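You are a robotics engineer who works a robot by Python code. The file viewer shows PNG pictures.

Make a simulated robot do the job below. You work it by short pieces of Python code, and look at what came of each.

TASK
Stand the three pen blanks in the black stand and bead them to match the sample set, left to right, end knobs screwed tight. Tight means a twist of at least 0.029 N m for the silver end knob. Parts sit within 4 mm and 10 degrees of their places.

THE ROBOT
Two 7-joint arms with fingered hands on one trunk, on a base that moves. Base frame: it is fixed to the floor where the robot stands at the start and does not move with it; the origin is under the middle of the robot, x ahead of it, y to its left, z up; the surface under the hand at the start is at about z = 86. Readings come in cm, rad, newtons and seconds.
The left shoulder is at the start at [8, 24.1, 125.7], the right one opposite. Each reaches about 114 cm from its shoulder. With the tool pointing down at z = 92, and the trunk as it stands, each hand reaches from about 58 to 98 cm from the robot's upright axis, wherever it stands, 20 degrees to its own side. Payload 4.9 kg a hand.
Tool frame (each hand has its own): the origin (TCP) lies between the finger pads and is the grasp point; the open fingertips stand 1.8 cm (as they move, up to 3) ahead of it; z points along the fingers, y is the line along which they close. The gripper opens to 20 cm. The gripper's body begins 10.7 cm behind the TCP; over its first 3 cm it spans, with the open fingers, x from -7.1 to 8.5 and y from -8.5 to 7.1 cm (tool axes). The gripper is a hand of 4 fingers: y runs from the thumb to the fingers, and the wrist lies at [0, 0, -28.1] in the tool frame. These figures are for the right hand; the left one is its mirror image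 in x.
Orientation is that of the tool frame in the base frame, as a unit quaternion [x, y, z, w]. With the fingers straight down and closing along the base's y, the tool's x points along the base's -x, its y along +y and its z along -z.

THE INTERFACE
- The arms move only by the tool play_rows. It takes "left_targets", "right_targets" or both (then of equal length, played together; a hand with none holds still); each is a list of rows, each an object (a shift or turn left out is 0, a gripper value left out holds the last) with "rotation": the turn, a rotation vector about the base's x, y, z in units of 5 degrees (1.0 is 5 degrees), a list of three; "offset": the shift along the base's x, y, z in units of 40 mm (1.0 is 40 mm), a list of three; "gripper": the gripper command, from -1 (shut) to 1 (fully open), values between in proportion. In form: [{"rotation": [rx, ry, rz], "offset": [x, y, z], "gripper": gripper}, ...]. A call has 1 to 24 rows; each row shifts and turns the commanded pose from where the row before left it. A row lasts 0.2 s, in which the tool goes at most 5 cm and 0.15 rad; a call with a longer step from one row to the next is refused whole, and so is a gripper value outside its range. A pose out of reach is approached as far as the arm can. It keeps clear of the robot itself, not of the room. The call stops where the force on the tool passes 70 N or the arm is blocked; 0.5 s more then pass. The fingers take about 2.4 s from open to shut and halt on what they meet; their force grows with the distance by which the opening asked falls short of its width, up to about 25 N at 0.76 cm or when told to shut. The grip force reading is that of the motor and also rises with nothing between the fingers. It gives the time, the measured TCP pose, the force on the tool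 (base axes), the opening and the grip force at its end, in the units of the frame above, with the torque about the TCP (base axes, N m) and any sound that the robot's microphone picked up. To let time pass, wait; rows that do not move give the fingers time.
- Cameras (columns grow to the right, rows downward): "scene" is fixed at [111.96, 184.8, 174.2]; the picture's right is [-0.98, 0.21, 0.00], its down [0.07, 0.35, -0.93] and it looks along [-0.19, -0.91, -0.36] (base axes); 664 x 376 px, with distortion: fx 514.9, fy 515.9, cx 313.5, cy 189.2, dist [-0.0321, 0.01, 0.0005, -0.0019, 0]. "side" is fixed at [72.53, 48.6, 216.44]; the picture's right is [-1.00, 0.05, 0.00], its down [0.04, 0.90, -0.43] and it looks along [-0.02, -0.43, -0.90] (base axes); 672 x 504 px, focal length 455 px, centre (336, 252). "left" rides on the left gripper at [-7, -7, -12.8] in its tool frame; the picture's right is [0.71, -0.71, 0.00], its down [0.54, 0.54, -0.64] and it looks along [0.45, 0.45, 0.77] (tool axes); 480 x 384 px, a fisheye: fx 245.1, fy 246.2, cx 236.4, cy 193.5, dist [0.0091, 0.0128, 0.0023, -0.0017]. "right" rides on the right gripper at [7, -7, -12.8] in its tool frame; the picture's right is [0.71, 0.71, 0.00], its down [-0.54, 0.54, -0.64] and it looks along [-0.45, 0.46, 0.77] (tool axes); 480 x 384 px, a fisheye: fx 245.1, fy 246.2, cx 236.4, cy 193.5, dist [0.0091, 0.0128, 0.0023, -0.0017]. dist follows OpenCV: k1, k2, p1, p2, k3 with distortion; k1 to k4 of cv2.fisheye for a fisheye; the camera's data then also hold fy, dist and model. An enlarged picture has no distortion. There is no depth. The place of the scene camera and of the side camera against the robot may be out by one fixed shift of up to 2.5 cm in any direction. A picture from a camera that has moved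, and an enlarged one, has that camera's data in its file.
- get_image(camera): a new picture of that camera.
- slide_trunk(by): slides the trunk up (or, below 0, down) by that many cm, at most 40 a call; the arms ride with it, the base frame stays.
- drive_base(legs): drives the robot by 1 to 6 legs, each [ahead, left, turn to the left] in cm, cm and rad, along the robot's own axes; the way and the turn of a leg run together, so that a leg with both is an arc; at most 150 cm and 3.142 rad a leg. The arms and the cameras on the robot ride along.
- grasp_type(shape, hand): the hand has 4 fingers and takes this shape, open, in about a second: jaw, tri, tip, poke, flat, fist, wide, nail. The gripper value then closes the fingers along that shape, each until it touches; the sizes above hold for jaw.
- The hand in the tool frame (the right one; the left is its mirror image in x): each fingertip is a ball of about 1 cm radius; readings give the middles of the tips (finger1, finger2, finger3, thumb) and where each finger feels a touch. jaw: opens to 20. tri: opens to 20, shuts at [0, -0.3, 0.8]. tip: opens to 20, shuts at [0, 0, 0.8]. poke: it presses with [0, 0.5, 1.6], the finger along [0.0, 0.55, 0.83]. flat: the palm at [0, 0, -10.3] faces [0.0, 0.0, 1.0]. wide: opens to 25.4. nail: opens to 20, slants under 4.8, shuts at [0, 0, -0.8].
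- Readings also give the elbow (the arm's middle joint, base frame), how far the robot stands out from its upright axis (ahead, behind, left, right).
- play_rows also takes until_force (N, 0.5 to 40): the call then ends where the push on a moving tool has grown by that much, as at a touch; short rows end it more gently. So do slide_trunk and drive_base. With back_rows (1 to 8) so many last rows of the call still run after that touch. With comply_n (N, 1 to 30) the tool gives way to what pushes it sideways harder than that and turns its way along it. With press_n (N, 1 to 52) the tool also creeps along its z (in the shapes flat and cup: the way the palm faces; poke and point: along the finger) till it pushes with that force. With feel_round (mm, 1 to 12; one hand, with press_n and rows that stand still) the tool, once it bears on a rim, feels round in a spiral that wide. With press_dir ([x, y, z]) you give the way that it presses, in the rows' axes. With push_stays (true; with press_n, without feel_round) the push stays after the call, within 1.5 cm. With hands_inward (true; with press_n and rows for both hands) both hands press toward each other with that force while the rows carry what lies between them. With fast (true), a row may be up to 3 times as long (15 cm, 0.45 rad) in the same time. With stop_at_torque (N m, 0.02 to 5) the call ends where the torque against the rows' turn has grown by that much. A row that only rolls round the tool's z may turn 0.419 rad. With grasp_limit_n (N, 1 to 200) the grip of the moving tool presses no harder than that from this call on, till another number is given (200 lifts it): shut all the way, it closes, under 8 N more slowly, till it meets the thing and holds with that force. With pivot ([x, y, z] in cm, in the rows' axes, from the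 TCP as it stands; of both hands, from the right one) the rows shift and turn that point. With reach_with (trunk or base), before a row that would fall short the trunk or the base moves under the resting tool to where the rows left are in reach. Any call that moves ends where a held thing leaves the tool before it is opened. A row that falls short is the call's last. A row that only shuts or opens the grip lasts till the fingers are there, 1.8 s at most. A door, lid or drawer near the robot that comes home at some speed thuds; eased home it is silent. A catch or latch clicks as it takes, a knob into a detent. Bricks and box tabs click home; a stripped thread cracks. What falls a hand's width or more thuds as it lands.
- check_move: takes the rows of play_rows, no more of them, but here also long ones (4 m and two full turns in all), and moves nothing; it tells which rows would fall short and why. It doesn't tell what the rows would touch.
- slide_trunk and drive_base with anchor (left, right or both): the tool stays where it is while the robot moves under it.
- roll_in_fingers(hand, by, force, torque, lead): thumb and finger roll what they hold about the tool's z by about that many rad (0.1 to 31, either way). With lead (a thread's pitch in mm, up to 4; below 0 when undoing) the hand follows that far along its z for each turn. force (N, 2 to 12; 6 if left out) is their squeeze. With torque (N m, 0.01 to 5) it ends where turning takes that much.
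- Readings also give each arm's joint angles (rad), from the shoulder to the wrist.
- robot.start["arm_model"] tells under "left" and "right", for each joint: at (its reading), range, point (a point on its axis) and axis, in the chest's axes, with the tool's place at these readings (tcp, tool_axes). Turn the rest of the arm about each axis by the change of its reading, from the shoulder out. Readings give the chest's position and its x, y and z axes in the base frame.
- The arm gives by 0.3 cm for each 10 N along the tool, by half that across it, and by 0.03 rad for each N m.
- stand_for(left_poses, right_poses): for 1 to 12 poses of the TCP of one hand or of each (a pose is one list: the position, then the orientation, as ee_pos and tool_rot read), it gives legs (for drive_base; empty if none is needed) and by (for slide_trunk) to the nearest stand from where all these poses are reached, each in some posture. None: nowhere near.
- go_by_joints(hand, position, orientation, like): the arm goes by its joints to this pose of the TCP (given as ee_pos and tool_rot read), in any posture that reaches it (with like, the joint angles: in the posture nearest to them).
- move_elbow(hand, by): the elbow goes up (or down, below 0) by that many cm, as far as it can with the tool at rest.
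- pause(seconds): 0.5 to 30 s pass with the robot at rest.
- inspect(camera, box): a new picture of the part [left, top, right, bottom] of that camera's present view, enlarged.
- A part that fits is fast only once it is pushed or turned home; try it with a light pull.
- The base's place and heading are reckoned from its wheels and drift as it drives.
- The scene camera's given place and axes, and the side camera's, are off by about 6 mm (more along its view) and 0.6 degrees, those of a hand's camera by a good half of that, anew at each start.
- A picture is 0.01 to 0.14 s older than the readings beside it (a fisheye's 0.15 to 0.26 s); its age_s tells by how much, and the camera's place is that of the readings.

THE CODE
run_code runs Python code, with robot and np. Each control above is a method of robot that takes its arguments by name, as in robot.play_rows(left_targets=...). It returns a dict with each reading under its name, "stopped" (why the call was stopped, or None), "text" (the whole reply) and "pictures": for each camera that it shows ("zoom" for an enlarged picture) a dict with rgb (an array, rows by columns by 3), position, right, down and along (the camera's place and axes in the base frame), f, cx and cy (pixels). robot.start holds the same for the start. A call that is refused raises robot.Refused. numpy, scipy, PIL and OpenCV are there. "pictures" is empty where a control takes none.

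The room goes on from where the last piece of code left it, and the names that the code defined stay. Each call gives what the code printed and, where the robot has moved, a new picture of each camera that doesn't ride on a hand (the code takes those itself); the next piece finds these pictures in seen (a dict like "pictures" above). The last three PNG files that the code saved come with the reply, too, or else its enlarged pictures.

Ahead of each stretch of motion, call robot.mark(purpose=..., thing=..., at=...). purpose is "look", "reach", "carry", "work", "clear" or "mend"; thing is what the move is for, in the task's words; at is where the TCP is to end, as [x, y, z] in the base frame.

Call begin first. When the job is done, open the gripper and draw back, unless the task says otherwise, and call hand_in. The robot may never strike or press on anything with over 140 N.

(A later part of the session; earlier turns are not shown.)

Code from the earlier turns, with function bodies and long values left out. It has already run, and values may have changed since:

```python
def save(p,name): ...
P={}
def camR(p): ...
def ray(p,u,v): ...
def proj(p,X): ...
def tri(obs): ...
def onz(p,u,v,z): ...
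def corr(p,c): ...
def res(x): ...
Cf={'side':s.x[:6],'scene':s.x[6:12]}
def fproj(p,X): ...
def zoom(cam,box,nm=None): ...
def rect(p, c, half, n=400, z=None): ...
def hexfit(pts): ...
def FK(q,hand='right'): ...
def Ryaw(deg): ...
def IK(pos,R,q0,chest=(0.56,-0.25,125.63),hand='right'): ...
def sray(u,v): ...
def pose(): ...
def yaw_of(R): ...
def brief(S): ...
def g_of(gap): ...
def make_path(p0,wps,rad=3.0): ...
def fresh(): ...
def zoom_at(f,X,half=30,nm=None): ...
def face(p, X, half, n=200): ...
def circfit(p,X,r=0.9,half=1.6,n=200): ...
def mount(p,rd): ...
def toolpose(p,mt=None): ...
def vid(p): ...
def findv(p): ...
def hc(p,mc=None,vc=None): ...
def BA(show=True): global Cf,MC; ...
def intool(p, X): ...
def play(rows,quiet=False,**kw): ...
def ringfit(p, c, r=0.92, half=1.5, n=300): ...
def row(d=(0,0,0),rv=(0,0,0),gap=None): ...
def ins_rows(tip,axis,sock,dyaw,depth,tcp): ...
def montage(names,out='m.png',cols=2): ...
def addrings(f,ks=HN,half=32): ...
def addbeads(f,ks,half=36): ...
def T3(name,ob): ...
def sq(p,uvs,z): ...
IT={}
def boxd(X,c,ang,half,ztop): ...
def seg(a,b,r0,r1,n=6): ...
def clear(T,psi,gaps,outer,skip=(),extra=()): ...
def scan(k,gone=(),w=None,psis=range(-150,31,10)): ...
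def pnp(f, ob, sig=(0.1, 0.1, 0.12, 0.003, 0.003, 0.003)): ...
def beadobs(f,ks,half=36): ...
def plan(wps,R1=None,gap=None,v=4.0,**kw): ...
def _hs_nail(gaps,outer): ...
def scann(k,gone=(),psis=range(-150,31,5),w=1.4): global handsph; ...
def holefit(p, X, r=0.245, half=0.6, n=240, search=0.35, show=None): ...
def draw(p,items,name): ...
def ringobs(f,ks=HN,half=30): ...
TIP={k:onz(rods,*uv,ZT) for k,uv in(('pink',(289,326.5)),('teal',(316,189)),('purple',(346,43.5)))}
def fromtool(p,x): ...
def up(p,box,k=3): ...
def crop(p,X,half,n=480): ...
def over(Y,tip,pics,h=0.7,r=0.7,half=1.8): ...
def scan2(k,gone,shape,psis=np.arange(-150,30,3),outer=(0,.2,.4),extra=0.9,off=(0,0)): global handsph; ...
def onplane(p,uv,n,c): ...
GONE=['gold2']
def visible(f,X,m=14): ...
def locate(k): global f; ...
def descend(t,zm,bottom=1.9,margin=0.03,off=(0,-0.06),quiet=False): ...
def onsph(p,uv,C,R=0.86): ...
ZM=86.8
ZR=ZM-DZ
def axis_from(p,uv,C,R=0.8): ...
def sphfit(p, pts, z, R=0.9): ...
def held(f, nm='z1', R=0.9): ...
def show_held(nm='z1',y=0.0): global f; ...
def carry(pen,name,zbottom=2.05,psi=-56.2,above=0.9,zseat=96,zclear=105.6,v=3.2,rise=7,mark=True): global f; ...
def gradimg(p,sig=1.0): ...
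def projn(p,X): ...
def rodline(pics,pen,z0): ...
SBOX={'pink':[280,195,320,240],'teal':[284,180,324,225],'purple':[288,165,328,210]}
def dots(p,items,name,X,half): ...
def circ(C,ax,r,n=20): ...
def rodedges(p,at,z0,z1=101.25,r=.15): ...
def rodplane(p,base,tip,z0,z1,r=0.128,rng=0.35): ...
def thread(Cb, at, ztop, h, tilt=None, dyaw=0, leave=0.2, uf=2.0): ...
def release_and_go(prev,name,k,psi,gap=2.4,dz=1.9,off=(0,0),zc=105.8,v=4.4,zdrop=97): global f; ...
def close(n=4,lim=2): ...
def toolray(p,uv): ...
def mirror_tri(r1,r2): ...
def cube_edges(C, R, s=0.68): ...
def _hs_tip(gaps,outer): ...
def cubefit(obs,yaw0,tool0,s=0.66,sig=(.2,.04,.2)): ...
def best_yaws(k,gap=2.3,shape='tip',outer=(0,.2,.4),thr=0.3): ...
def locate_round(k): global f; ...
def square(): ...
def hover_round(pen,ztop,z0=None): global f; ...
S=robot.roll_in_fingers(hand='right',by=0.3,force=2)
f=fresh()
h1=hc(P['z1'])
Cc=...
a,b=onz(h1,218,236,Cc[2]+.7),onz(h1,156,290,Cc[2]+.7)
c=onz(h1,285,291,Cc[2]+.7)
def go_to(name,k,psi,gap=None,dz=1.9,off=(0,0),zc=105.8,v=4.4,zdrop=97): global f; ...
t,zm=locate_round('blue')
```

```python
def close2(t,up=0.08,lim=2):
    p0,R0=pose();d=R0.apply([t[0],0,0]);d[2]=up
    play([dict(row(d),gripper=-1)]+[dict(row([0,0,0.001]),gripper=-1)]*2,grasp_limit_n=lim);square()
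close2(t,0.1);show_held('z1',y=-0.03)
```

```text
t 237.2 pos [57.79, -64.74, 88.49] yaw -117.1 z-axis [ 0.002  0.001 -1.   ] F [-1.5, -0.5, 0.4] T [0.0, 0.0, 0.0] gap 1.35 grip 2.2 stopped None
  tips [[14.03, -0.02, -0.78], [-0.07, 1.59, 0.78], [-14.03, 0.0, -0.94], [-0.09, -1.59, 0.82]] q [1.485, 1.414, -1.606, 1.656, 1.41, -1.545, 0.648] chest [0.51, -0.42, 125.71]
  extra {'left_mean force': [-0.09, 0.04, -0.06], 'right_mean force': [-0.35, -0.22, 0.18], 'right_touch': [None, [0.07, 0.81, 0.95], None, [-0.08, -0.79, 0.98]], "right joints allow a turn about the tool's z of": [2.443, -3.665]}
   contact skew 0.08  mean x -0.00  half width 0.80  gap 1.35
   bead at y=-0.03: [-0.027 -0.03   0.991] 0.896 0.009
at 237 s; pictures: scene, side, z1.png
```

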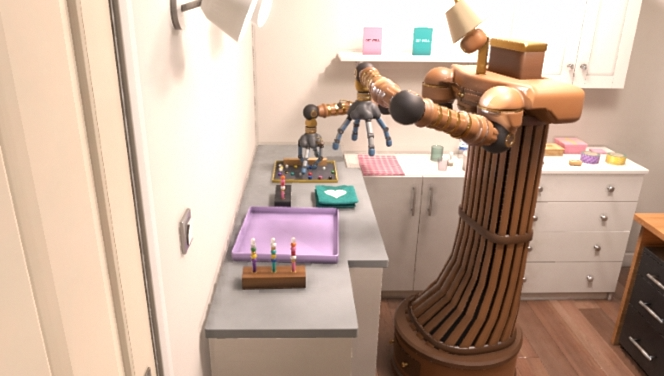

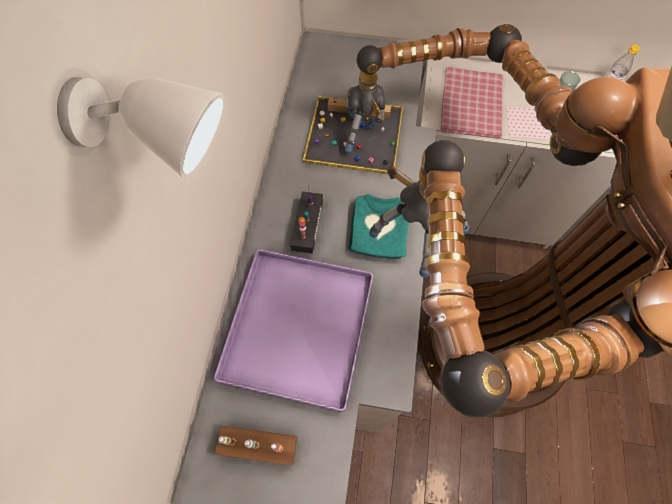

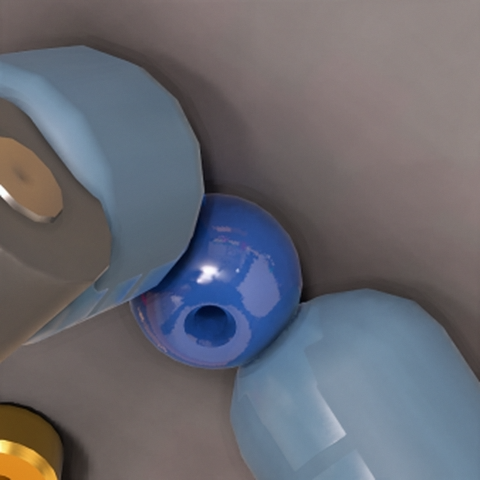

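```python
def testlift(name,pen,z):
    robot.mark(purpose='carry',thing=name,at=[float(TIP[pen][0]),float(TIP[pen][1]),z])
    play([row([0,0,0.15]),row([0,0,0.2]),row([0,0,0.1])]);square();show_held('z1',y=-0.03)
TIP['teal']=np.array([78.8,-24.65,101.5]);TIP['purple']=np.array([77.81,-30.67,101.5])
testlift('blue round bead','teal',96.0)
```

```text
t 238.1 pos [57.64, -64.79, 89.09] yaw -117.1 z-axis [ 0.002  0.001 -1.   ] F [0.7, 0.9, -0.4] T [0.03, 0.0, 0.0] gap 1.36 grip 1.6 stopped None
  tips [[13.83, -0.03, -0.62], [-0.07, 1.59, 0.78], [-13.73, -0.03, -0.6], [-0.09, -1.59, 0.82]] q [1.487, 1.419, -1.599, 1.662, 1.415, -1.552, 0.649] chest [0.51, -0.42, 125.71]
  extra {'right_touch': [None, [0.1, 0.79, 0.95], None, [-0.11, -0.78, 1.06]], "right joints allow a turn about the tool's z of": [2.443, -3.665]}
   contact skew 0.11  mean x -0.00  half width 0.79  gap 1.36
   bead at y=-0.03: [-0.027 -0.03   0.995] 0.899 0.009
at 238 s; pictures: scene, side, z1.png
```

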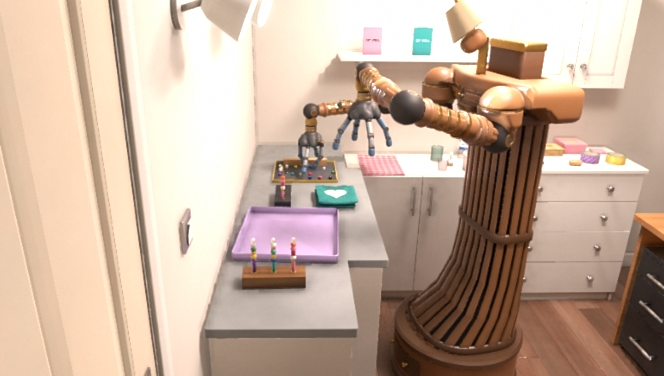

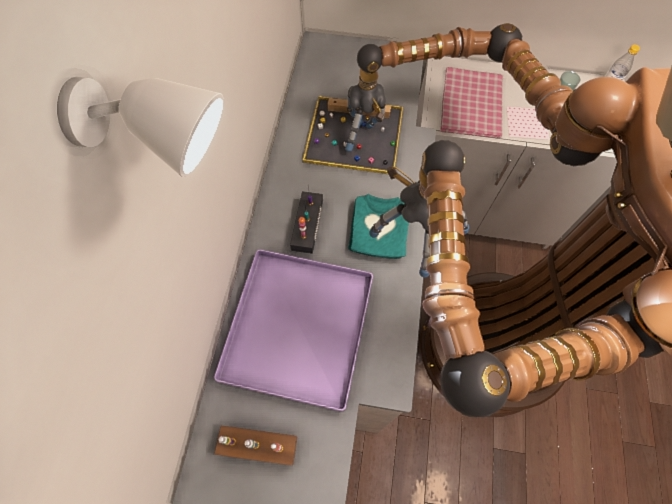

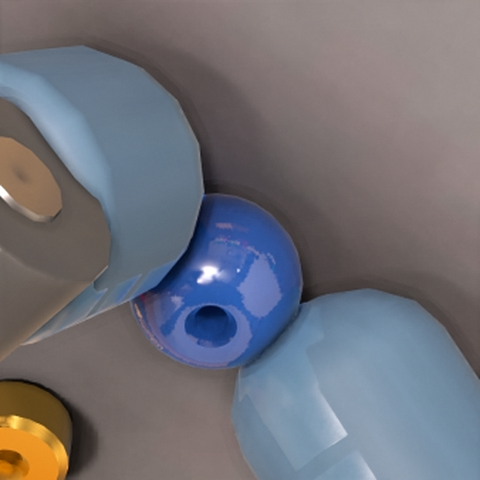

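```python
def bead_xy():
    global f
    f=fresh();A,Bq,r1,e1=held(f,'z1');return A+Bq*(-0.03-A[1])/Bq[1]
def carry_checked(pen,name,ztop,psi=-56.2):
    b0=bead_xy();p0,R0=pose();y0=yaw_of(R0)
    play(plan([(p0[0],p0[1],95)],Ryaw(y0+np.clip(psi-y0,-10,10)),v=2.6,turn=(0.5,1),v0=0.5,v1=1.2),quiet=True);b1=bead_xy();print('drift',b1-b0);square()
    if S['stopped'] or np.linalg.norm(b1-b0)>0.12:print('HOLD');return None
    carry(pen,name,above=1.05,v=3.6,rise=3,mark=False,psi=psi);square()
    if S['stopped']:return None
    return hover_round(pen,ztop)
GONE.append('blue')
out=carry_checked('teal','blue round bead',94.05)
```

```text
drift [ 0.023  0.    -0.015]
   contact skew 0.11  mean x -0.01  half width 0.83  gap 1.36
t 243.2 pos [78.79, -24.9, 104.4] yaw -56.5 z-axis [ 0.001 -0.003 -1.   ] F [1.2, 0.7, 0.3] T [0.0, -0.01, 0.0] gap 1.29 grip 2.3 stopped None
  tips [[13.83, -0.03, -0.62], [-0.03, 1.76, 0.81], [-13.73, -0.03, -0.6], [-0.09, -1.59, 0.82]] q [0.689, 1.607, -1.457, 1.431, 1.585, -1.684, 0.159] chest [0.81, -0.25, 125.98]
  extra {'right_touch': [None, [0.1, 0.84, 0.97], None, [-0.15, -0.82, 0.96]], "right joints allow a turn about the tool's z of": [2.793, -3.142]}
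   contact skew 0.12  mean x -0.02  half width 0.83  gap 1.29
view [ 0.025  0.039 -0.053] [ 0.281 -0.139  3.19 ] rms 0.22
centre [ 78.834 -24.768 103.398] fit [0.88  0.009 0.899 0.016] [0.004 0.004] tool [-0.008 -0.047  0.943]
axis hand [-0.007 -0.006  1.   ] side [0.015 0.041 0.999] 2.0 2.0
rod tip [ 78.869 -24.548 101.5  ] [ 78.869 -24.548 101.5  ] at stack [ 78.859 -24.518  94.05 ] socket [ 78.854 -24.505  90.68 ] [ 78.856 -24.49   90.679]
at 243 s; pictures: scene, side, z1.png, m.png
```

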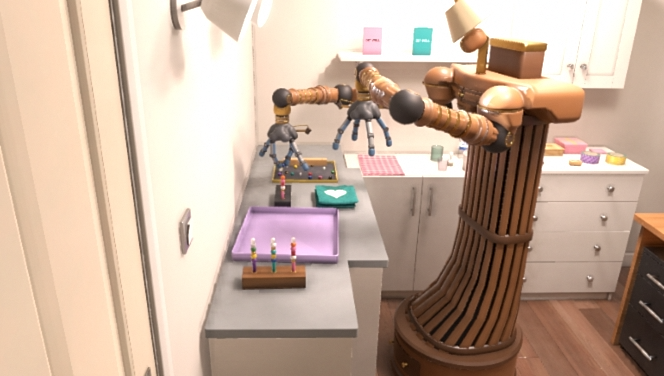

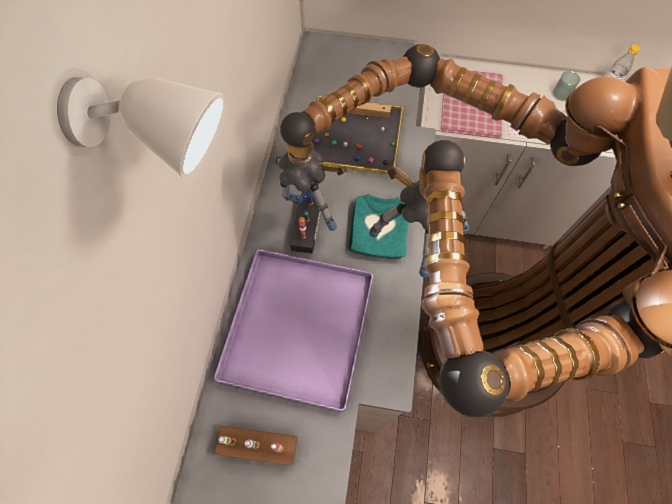

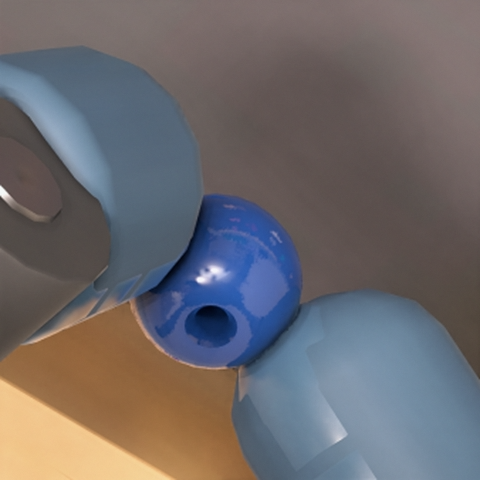

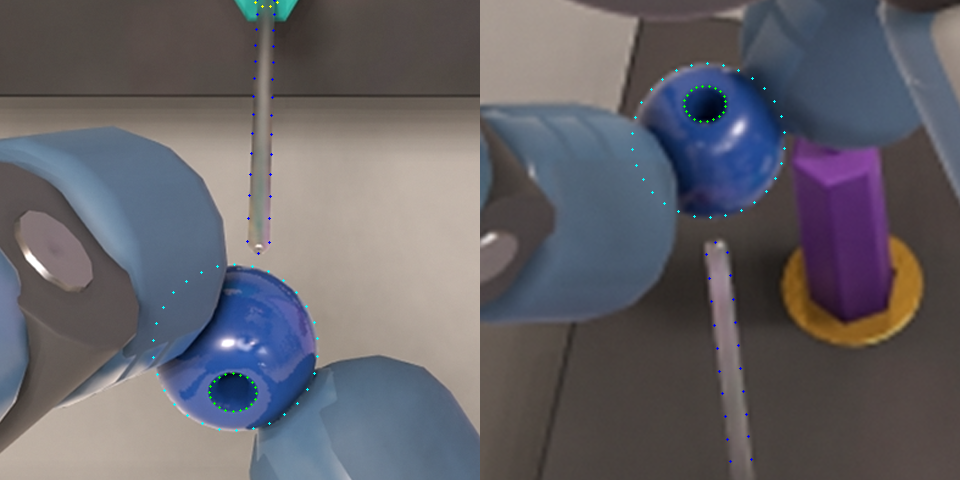

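```python
C,ah,at=out
thread(C-0.8*ah,at,94.05,1.6,leave=0.15)
f=fresh();zoom('right',[195,115,275,215],'z1')
for psi in(-72,-69,-66,-63,-60,-156,-150):
    print(psi,clear(np.r_[IT['ycube']['c'][:2],ZM+1.97],psi,(1.2,1.8),(0,.2,.35),['ycube']+GONE))
```

```text
22 rows; shift [0.03  0.215 0.   ] turn [0. 0. 0.] down 8.40
t 247.9 pos [78.92, -24.6, 95.99] yaw -56.5 z-axis [ 0.002 -0.001 -1.   ] F [-1.1, 0.4, -0.6] T [-0.04, 0.02, 0.0] gap 1.29 grip 1.6 stopped None
  tips [[13.83, -0.03, -0.62], [-0.07, 1.67, 0.77], [-13.73, -0.03, -0.6], [-0.09, -1.59, 0.82]] q [0.693, 1.531, -1.543, 1.442, 1.522, -1.588, 0.161] chest [0.66, -0.12, 125.27]
  extra {'right_touch': [None, [0.07, 0.85, 1.09], None, [-0.09, -0.81, 0.98]], "right joints allow a turn about the tool's z of": [2.793, -3.142]}
went down 8.41
-72 [(0.11, 'knobA'), (0.84, 'teal')]
-69 [(0.04, 'knobA'), (0.8, 'teal')]
-66 [(-0.03, 'wcube'), (0.91, 'teal')]
-63 [(-0.12, 'wcube'), (0.57, 'knobC')]
-60 [(-0.22, 'wcube'), (0.04, 'knobC')]
-156 [(-0.2, 'white1'), (-2.01, 'rack')]
-150 [(-0.02, 'white1'), (-1.16, 'rack')]
at 248 s; pictures: scene, side, z1.png
```

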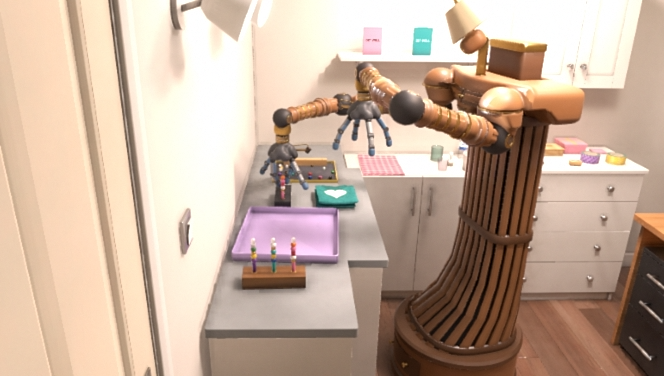

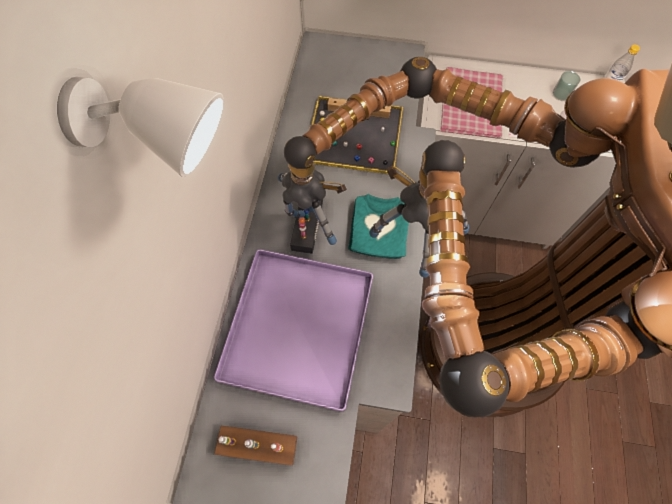

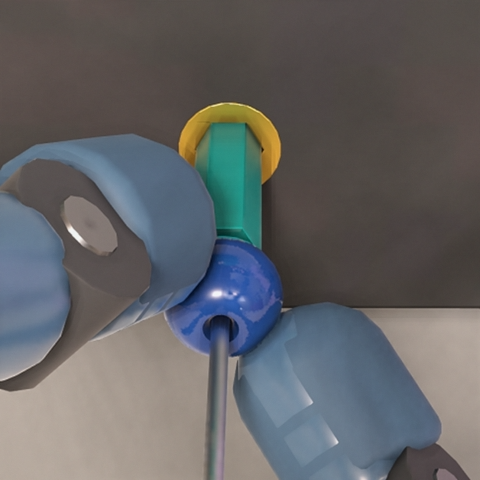

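```python
def release(prev,gap=2.25):
    p0,R0=pose();robot.mark(purpose='clear',thing=prev,at=[float(p0[0]),float(p0[1]),105.8]);play([row(gap=gap)],quiet=True)
release('blue round bead')
go_to('yellow cube bead','ycube',-70,gap=1.8,dz=2.0)
t,zm=locate('ycube');zoom('right',[160,100,320,260],'z1')
```

```text
t 253.2 pos [72.58, -67.41, 90.5] yaw -69.9 z-axis [-0.004  0.001 -1.   ] F [-0.7, 0.1, 0.5] T [-0.01, -0.02, 0.03] gap 2.19 grip 1.2 stopped None
  tips [[13.72, 0.02, -0.56], [0.02, 1.8, 0.63], [-13.71, -0.03, -0.65], [-0.02, -1.86, 0.71]] q [1.126, 1.457, -1.545, 1.11, 1.456, -1.543, -0.367] chest [0.41, -0.39, 125.63]
  extra {"right joints allow a turn about the tool's z of": [3.316, -2.618]}
skip white1 0.9169928481092271 0.036800801696945176
view [ 0.118  0.037 -0.067] [ 0.271 -0.459  0.55 ] rms 0.24
moved [0.054 0.017 0.   ] 1.8375942810208672
in tool [-0.027  0.159  2.242] mat at tool z 3.89
at 253 s; pictures: scene, side, d1.png, z1.png
```

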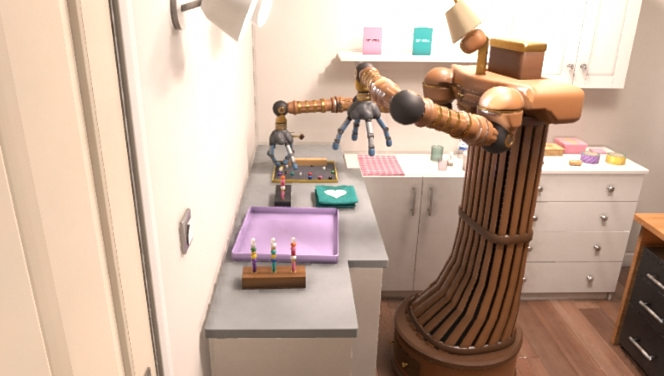

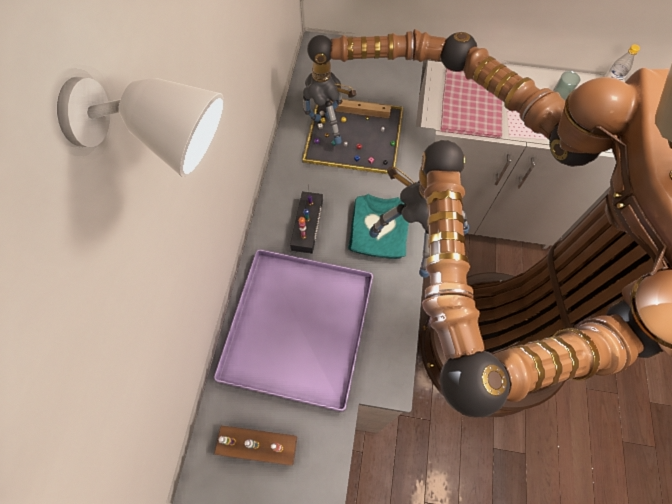

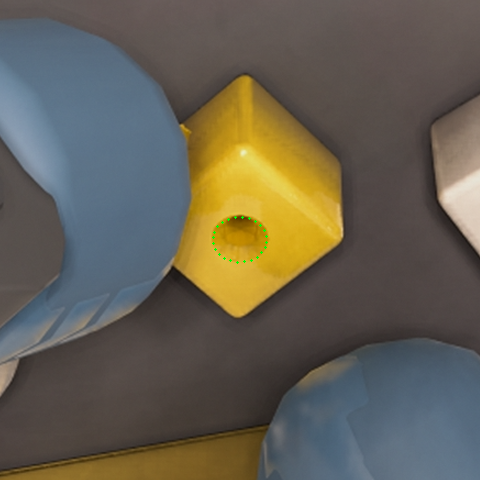

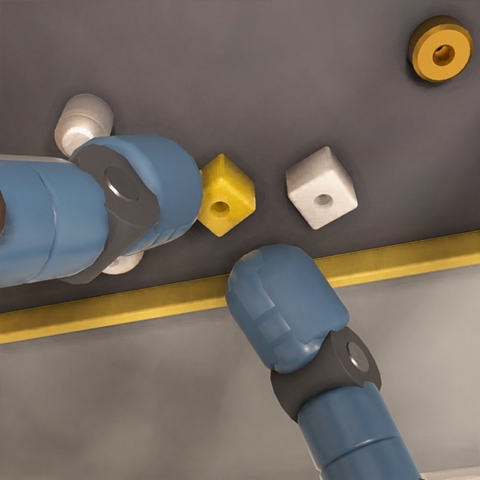

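```python
h1=hc(P['z1']);print('wcube',sq(h1,[(287,196),(330,166),(358,203),(315,231)],88.2),'knobA',onz(h1,75,138,88.3))
def descend(t,zm,bottom=1.97,margin=0.03,off=(0,-0.02),quiet=False,gap=None):
    p0,R0=pose();d=R0.apply([t[0]-off[0],t[1]-off[1],0]);d[2]=0;L=zm-bottom-margin
    n=max(2,int(np.ceil((L-0.45)/0.48)));st_=[(L-0.45)/n]*n
    rows=[row((d if i==0 else 0*d)+[0,0,-s],gap=gap) for i,s in enumerate(st_)]+[row([0,0,-0.22]),row([0,0,-0.13]),row([0,0,-0.1])]
    return play(rows,quiet=quiet,until_force=2)
descend(t,zm,gap=2.2,margin=0.03,off=(0,-0.04))
t,zm=locate('ycube');zoom('right',[160,100,320,260],'z1')
```

```text
wcube (array([ 73.588, -64.89 ]), np.float64(14.038529740355253), np.float64(1.3831691085062447)) knobA [ 69.338 -69.771  88.3  ]
t 255.1 pos [72.85, -67.26, 88.67] yaw -69.9 z-axis [-0.004  0.001 -1.   ] F [-0.3, 0.5, -1.3] T [0.01, 0.0, 0.0] gap 2.28 grip 0.0 stopped None
  tips [[14.59, -0.03, -1.26], [0.0, 1.98, 0.9], [-13.97, -0.03, -0.83], [-0.03, -2.13, 0.84]] q [1.115, 1.445, -1.569, 1.091, 1.456, -1.511, -0.372] chest [0.42, -0.4, 125.65]
  extra {"right joints allow a turn about the tool's z of": [3.316, -2.618]}
view [-0.033 -0.037  0.003] [-0.341  0.291 -0.031] rms 0.29
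moved [0.039 0.024 0.   ] 1.9390072059514027
in tool [ 0.002 -0.16   0.344] mat at tool z 1.99
at 255 s; pictures: scene, side, d1.png, z1.png
```

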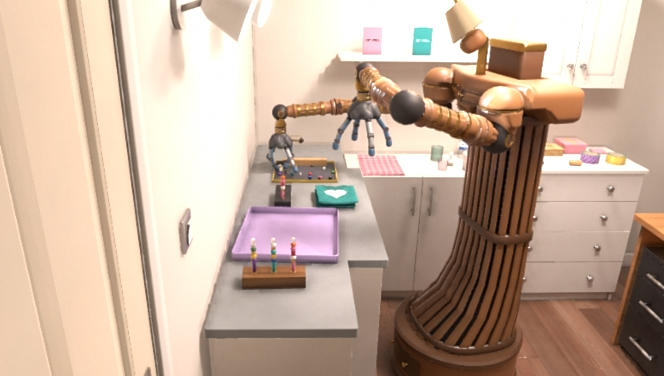

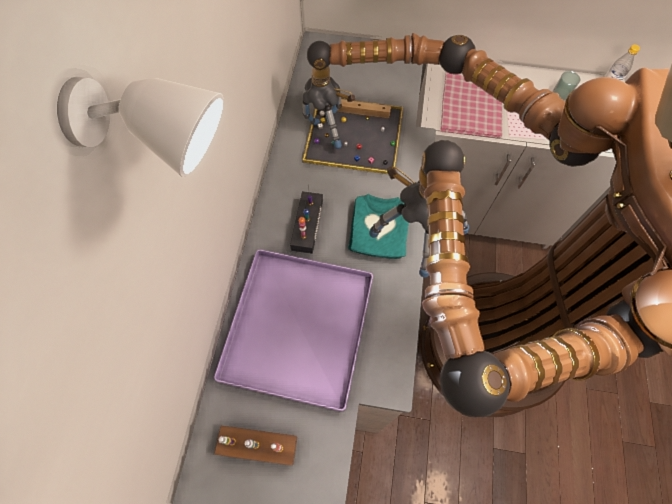

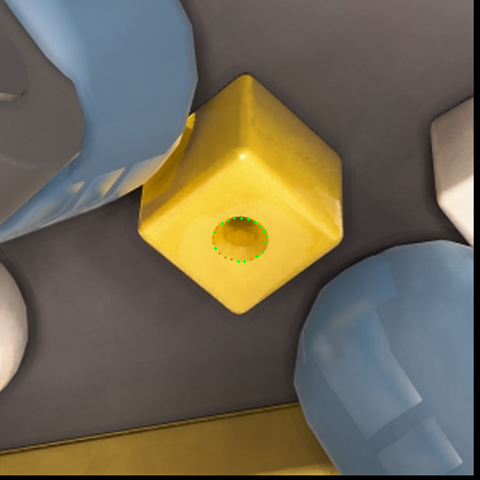

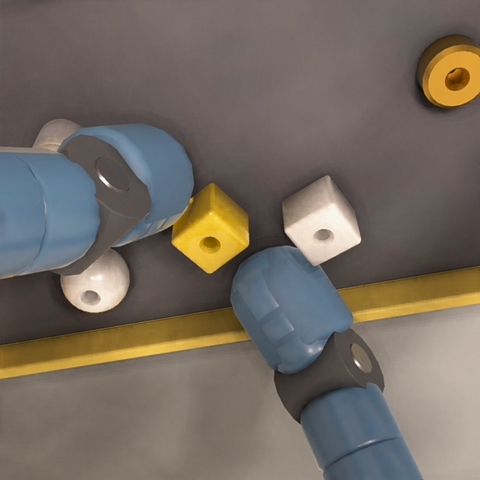

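```python
p0,R0=pose();d=R0.apply([0,-0.11,0]);d[2]=0
play([dict(row(d,[0,0,np.radians(2)]),gripper=-1)]+[dict(row([0,0,0.001]),gripper=-1)]*3,grasp_limit_n=2.5);square()
f=fresh();zoom('right',[200,135,270,205],'z1')
```

```text
t 256.4 pos [72.72, -67.35, 88.54] yaw -68.1 z-axis [ 0.006 -0.002 -1.   ] F [-0.4, -0.2, 0.7] T [-0.01, 0.01, 0.02] gap 1.25 grip 2.3 stopped None
  tips [[13.93, -0.09, -0.78], [-0.01, 1.65, 0.76], [-13.85, 0.02, -0.68], [0.06, -1.52, 0.78]] q [1.122, 1.442, -1.569, 1.101, 1.452, -1.506, -0.401] chest [0.41, -0.4, 125.65]
  extra {'left_mean force': [0.31, 0.09, 0.16], 'right_mean force': [-0.01, -0.25, 0.69], 'right_touch': [None, [0.0, 0.67, 0.76], None, [0.0, -0.68, 0.82]], "right joints allow a turn about the tool's z of": [3.491, -2.443]}
   contact skew 0.00  mean x 0.00  half width 0.68  gap 1.25
at 256 s; pictures: scene, side, z1.png
```

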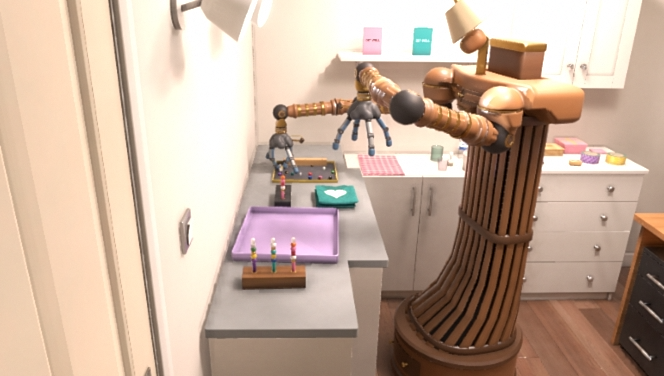

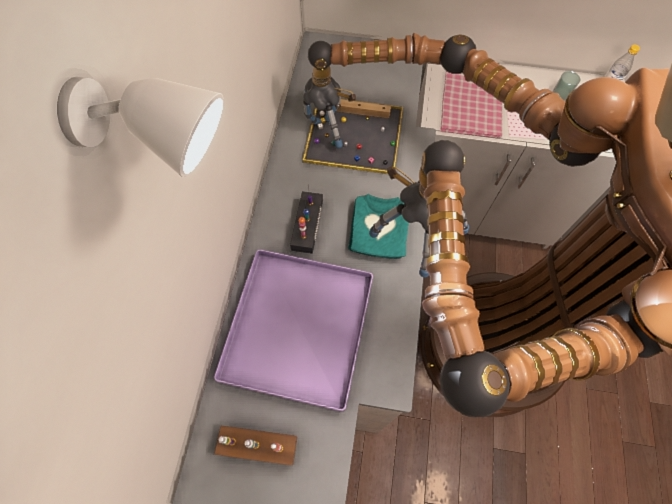

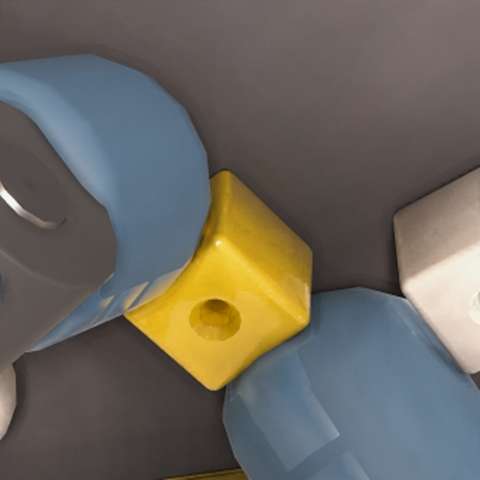

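```python
t,zm=locate('ycube');TY=t.copy()
GONE.append('ycube')
PRE=corr(zoom('side',[282,178,332,240],'rods'),Cf['side'])
carry('teal','yellow cube bead',zbottom=2.0,psi=-101.5,above=1.35,v=3.8);square()
zoom('right',[195,120,275,210],'z1');zoom('side',SBOX['teal'],'zd');save(f,'r.png')
```

```text
view [-0.049  0.022 -0.013] [0.382 0.147 0.942] rms 0.3
moved [ 0.047 -0.021  0.   ] 1.8790889327520246
in tool [ 0.024 -0.052  0.259] mat at tool z 1.91
t 260.2 pos [78.86, -24.56, 104.58] yaw -101.3 z-axis [-0.008  0.001 -1.   ] F [0.2, -1.1, -0.5] T [0.03, 0.0, 0.0] gap 1.16 grip 2.7 stopped None
  tips [[13.39, -0.07, -0.34], [0.02, 1.48, 0.75], [-13.49, -0.03, -0.4], [0.06, -1.52, 0.78]] q [0.682, 1.616, -1.459, 1.419, 1.6, -1.689, 0.939] chest [0.58, -0.07, 125.74]
  extra {'right_touch': [None, [0.05, 0.72, 0.81], None, [0.02, -0.68, 0.77]], "right joints allow a turn about the tool's z of": [2.094, -3.84]}
   contact skew 0.02  mean x 0.04  half width 0.70  gap 1.16
at 260 s; pictures: scene, side, z1.png, zd.png, r.png
```

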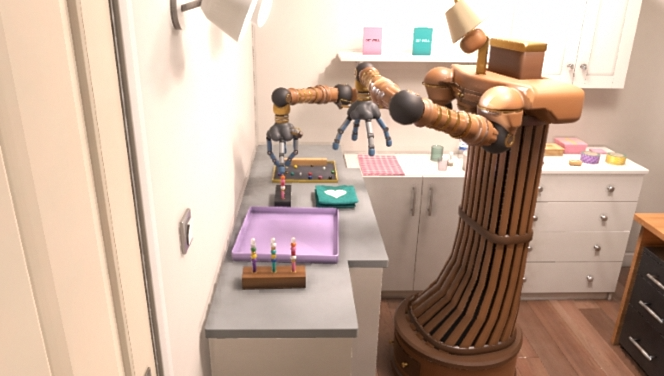

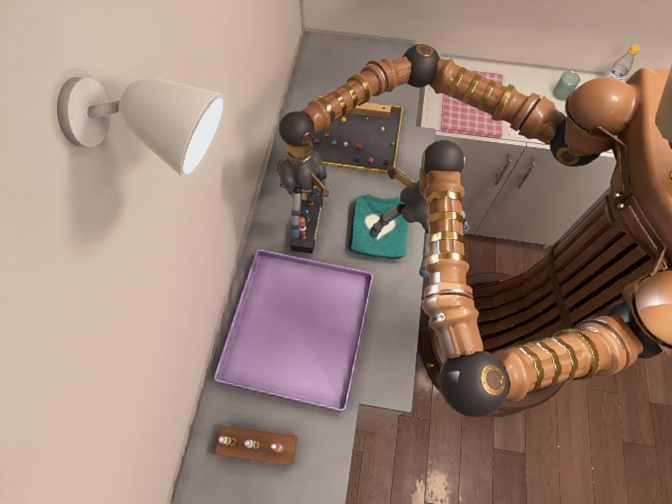

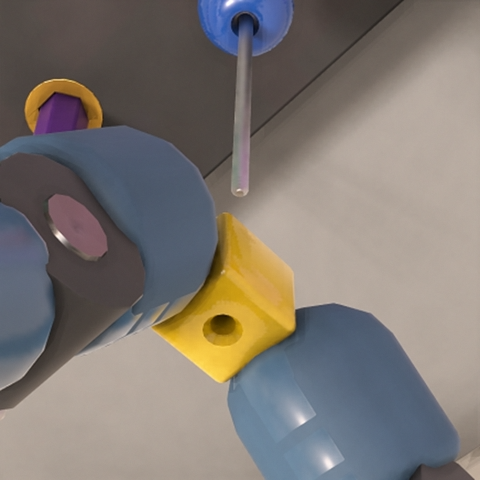

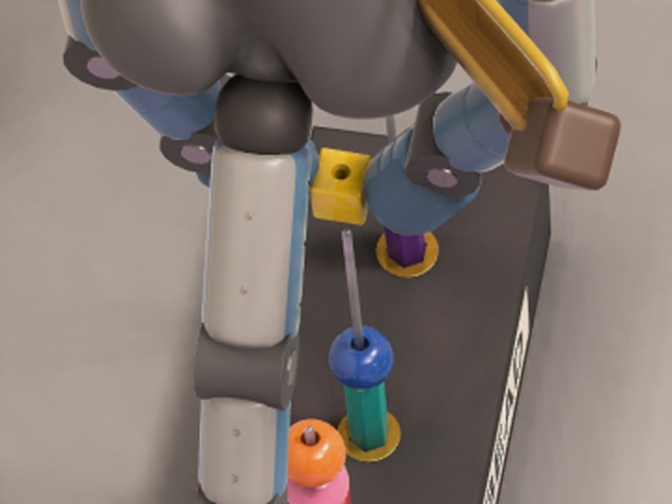

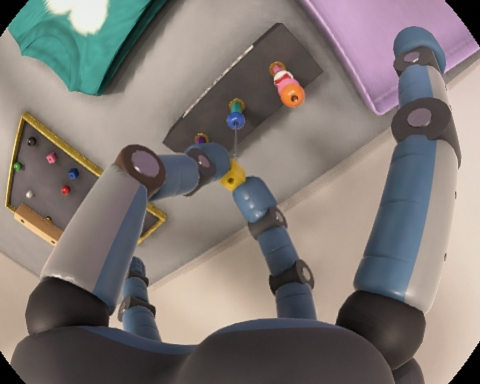

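```python
pnp(f,ringobs(f)+beadobs(f,['red','green'],half=16))
h1,zd=hc(P['z1']),corr(P['zd'],Cf['side'])
Xh,e=tri([(h1,223,329),(zd,341,172.5)]);print('hole',Xh,e,intool(f,Xh),TY)
Xr,e=tri([(h1,240.5,191.5),(zd,347.5,233.5)]);print('tip',Xr,e)
Cc,Rc=cubefit([(h1,'hole',(223,329)),(h1,(1,1,1),(225,270)),(h1,(1,-1,1),(293,330)),(h1,(-1,-1,1),(223,380)),(h1,(1,1,-1),(226,215)),(h1,(1,-1,-1),(293,273))],78.7,intool(f,Xh)+[0,0,.7],sig=(.03,.03,.03))
at=rodline([(h1,101.1),(zd,101.1)],'teal',96.0);print(at(101.5),at(95.65))
Xs,e=tri([(h1,245,23),(zd,360,344)]);print('stack top',Xs,e)
```

```text
view [ 0.054 -0.008  0.134] [-3.749  1.275 -2.472] rms 0.84
hole [ 78.832 -24.659 104.437] [np.float64(0.11696281144948689), np.float64(0.11696281144948936)] [ 0.148 -0.047  0.377] [ 0.024 -0.052  0.259]
tip [ 78.835 -24.469 101.501] [np.float64(0.005934303142996146), np.float64(0.0059343031429619705)]
cube [ 78.841 -24.786 103.772] tool [ 0.028 -0.01   1.042] yaw 76.9 axis [ 0.011 -0.007  1.   ] rms 1.65
[ 78.863 -24.537 101.5  ] [ 78.858 -24.531  95.65 ]
stack top [ 78.819 -24.494  95.66 ] [np.float64(0.02968804122686661), np.float64(0.029688041226860893)]
at 260 s; pictures: 637_zoom.png, 638_zoom.png, 639_zoom.png
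```

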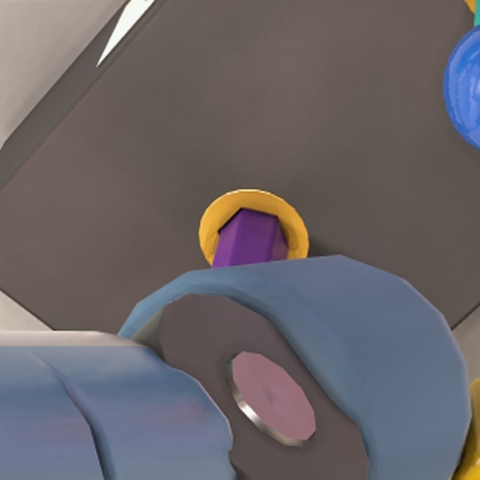

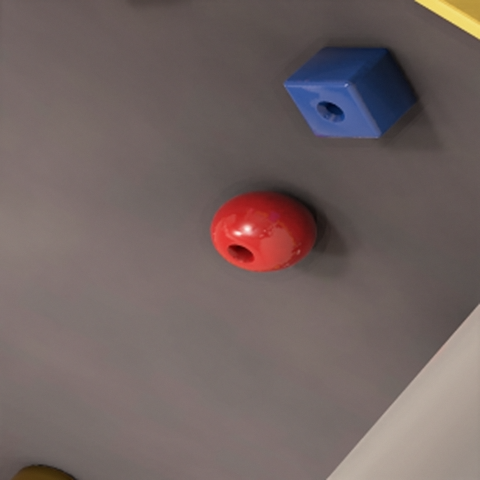

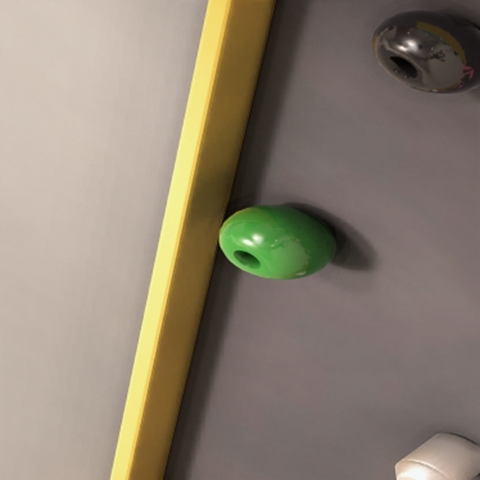

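```python
S=robot.pause(seconds=0.5);f=fresh();brief(S)
zoom('right',[195,120,275,210],'z1');zoom('side',SBOX['teal'],'zd')
pnp(f,ringobs(f));
h1,zd=hc(P['z1']),corr(P['zd'],Cf['side'])
P['o0']=crop(h1,np.array([78.83,-24.6,103]),2.0);P['o1']=crop(zd,np.array([78.83,-24.6,103]),2.0);montage(['o0','o1'])
```

```text
t 260.7 pos [78.85, -24.56, 104.61] yaw -101.3 z-axis [-0.004  0.002 -1.   ] F [-0.5, -1.1, 0.3] T [0.02, -0.03, -0.01] gap 1.17 grip 2.8 stopped None
  tips [[13.39, -0.07, -0.34], [0.02, 1.48, 0.75], [-13.49, -0.03, -0.4], [0.06, -1.52, 0.78]] q [0.684, 1.616, -1.457, 1.421, 1.6, -1.688, 0.937] chest [0.57, -0.06, 125.74]
  extra {'left_mean force': [0.14, 0.06, -0.26], 'right_mean force': [0.34, 0.08, -0.09], 'right_touch': [None, [0.02, 0.7, 0.78], None, [-0.01, -0.7, 0.76]]}
view [ 0.004  0.064 -0.059] [1.736 0.093 1.831] rms 0.16
at 261 s; pictures: scene, side, z1.png, zd.png, m.png
```

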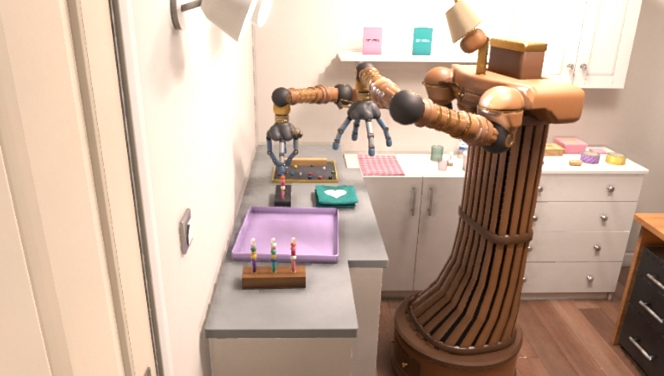

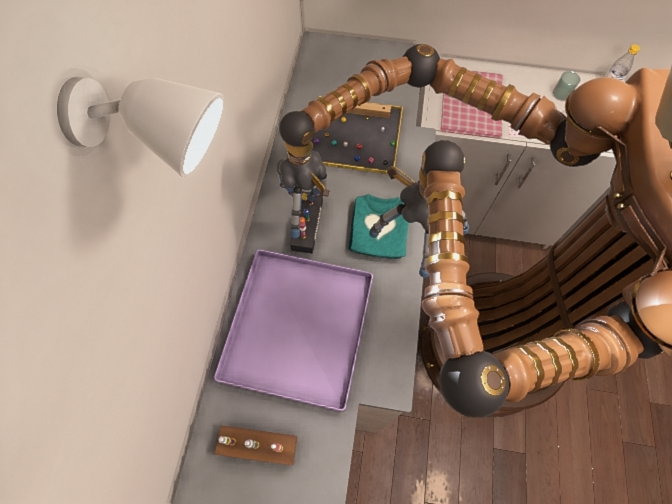

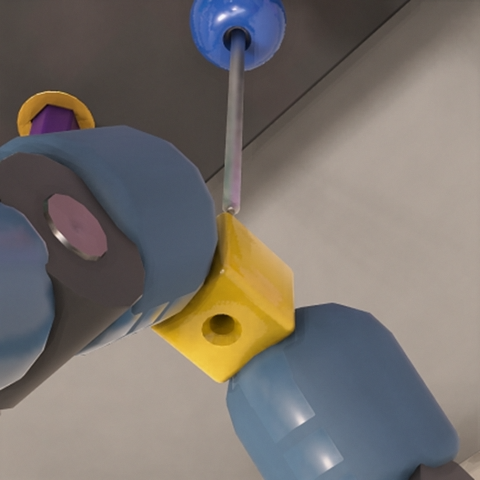

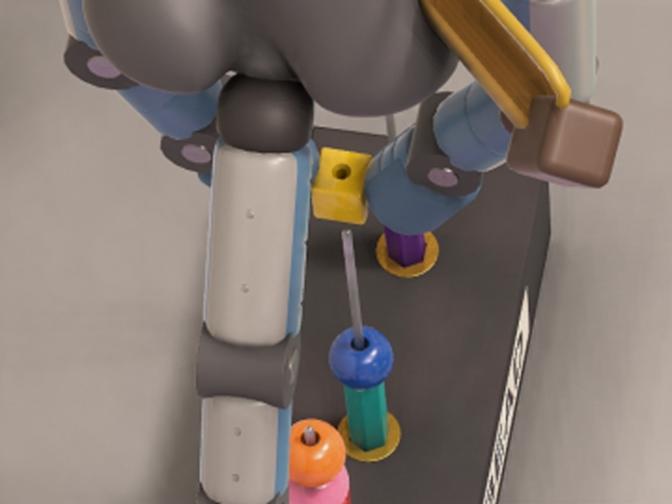

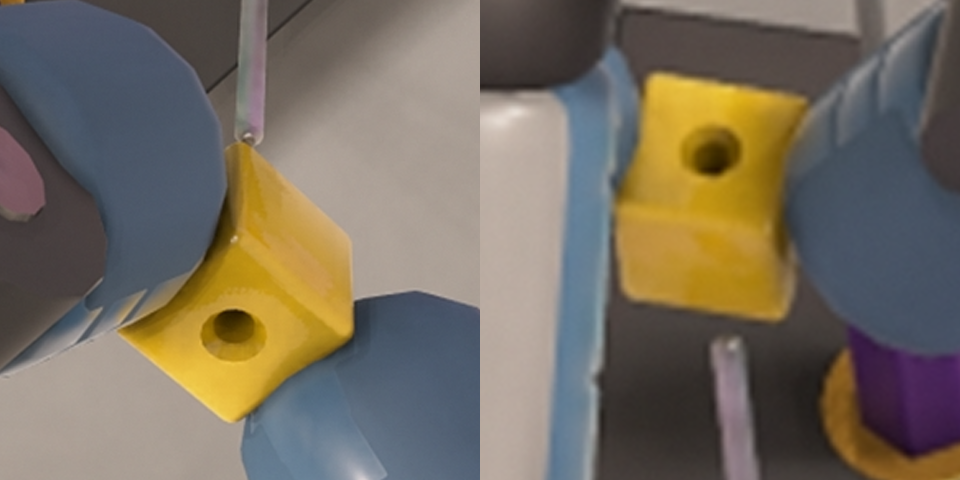

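```python
_plan2=plan
def plan(*a,settle=True,**k):
    r=_plan2(*a,**k);return r+[{'offset':[0,0,0]}] if settle else r
Xh,e=tri([(P['o0'],233,335),(P['o1'],231,151)]);print('hole',Xh,e,intool(f,Xh))
Xr,e=tri([(P['o0'],249,139),(P['o1'],250,346)]);print('tip',Xr,e)
at0=rodline([(h1,101.1),(zd,101.1)],'teal',96.0);print(at0(101.5),at0(95.65))
if e[0]<0.05 and np.linalg.norm(at0(101.5)[:2]-Xr[:2])<0.12:
    sh=np.r_[(Xr-at0(101.5))[:2]*0.5,0];at=lambda z:at0(z)+sh
    TIP['teal']=at(101.5)
    thread(Xh-[0.01,0,1.4],at,95.65,1.4,leave=0.05,dyaw=1.5)
    f=fresh();zoom('right',[195,115,275,215],'z1');zoom('scene',[272,170,296,196],'zs')
```

```text
hole [ 78.825 -24.642 104.28 ] [np.float64(0.00483907190513201), np.float64(0.004839071905116244)] [ 0.012 -0.024  0.336]
tip [ 78.843 -24.538 101.468] [np.float64(0.007491483762164579), np.float64(0.007491483762177676)]
[ 78.867 -24.583 101.5  ] [ 78.86  -24.552  95.65 ]
20 rows; shift [0.04  0.082 0.   ] turn [0.    0.    0.026] down 7.18
t 265.0 pos [78.75, -24.54, 97.54] yaw -100.0 z-axis [-0.008  0.006 -1.   ] F [-0.6, 0.0, 0.1] T [0.02, 0.02, -0.01] gap 1.17 grip 2.9 stopped None
  tips [[13.39, -0.07, -0.34], [0.02, 1.48, 0.75], [-13.49, -0.03, -0.4], [0.06, -1.52, 0.78]] q [0.688, 1.538, -1.517, 1.429, 1.534, -1.618, 0.913] chest [0.66, -0.22, 125.48]
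  extra {'right_touch': [None, [-0.01, 0.73, 0.78], None, [0.07, -0.64, 0.82]], "right joints allow a turn about the tool's z of": [2.094, -3.84]}
went down 7.07
at 265 s; pictures: scene, side, z1.png, zs.png
```

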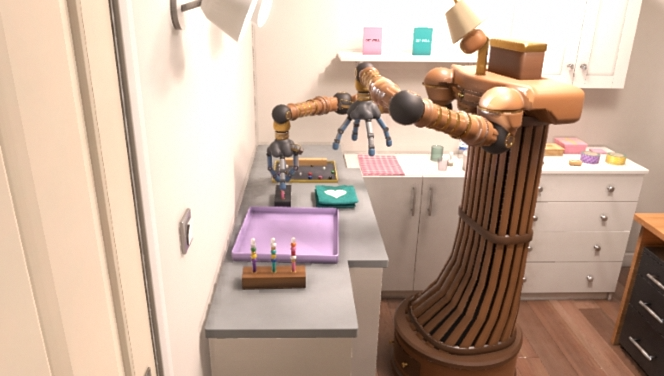

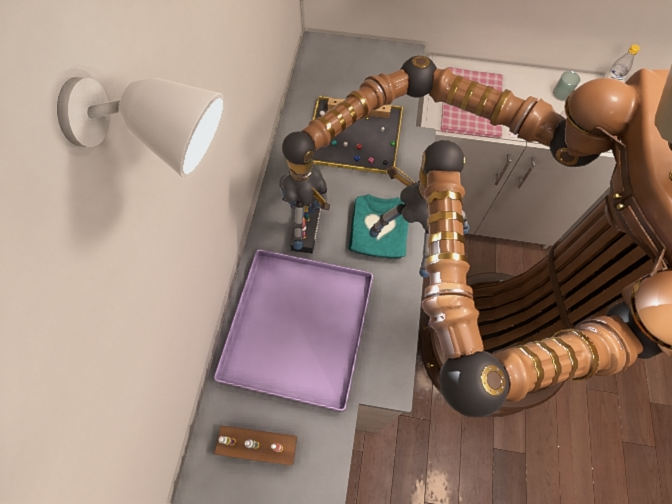

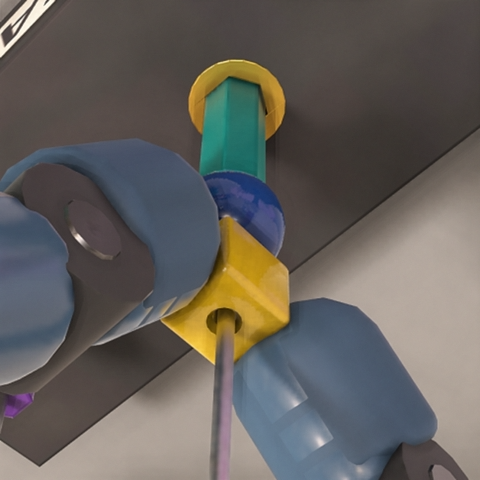

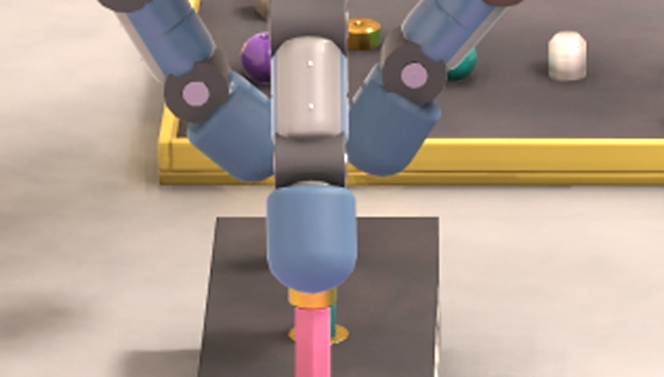

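```python
brief(S);square()
best_yaws('teal',2.25)
f=fresh()
a=zoom('scene',[280,135,370,215],'s1');b=zoom('side',[270,160,345,245],'s2');c=zoom('right',[170,100,300,240],'s3')
montage(['s1','s2','s3'],cols=3)
```

```text
t 265.0 pos [78.75, -24.54, 97.54] yaw -100.0 z-axis [-0.008  0.006 -1.   ] F [-0.6, 0.0, 0.1] T [0.02, 0.02, -0.01] gap 1.17 grip 2.9 stopped None
  tips [[13.39, -0.07, -0.34], [0.02, 1.48, 0.75], [-13.49, -0.03, -0.4], [0.06, -1.52, 0.78]] q [0.688, 1.538, -1.517, 1.429, 1.534, -1.618, 0.913] chest [0.66, -0.22, 125.48]
  extra {'right_touch': [None, [-0.01, 0.73, 0.78], None, [0.07, -0.64, 0.82]], "right joints allow a turn about the tool's z of": [2.094, -3.84]}
   contact skew -0.04  mean x 0.03  half width 0.69  gap 1.17
teal [(-141, 0.43), (-138, 0.74), (-135, 0.9), (-132, 0.78), (-129, 0.65), (-126, 0.53), (-123, 0.41), (-66, 0.46), (-48, 0.44), (-45, 0.88), (-42, 0.97), (-39, 0.45), (-24, 0.65), (-21, 1.21), (-18, 1.83), (-15, 1.9), (-12, 1.8), (-9, 1.68), (-6, 1.57), (-3, 1.46), (0, 1.35), (3, 1.25), (6, 1.16), (9, 1.07), (12, 1.0), (15, 0.93), (18, 0.87), (21, 0.83), (24, 0.55)]
  best (1.9, np.int64(-15), [(1.9, 'gold3'), (2.45, 'red')])
at 265 s; pictures: s1.png, s2.png, s3.png
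```

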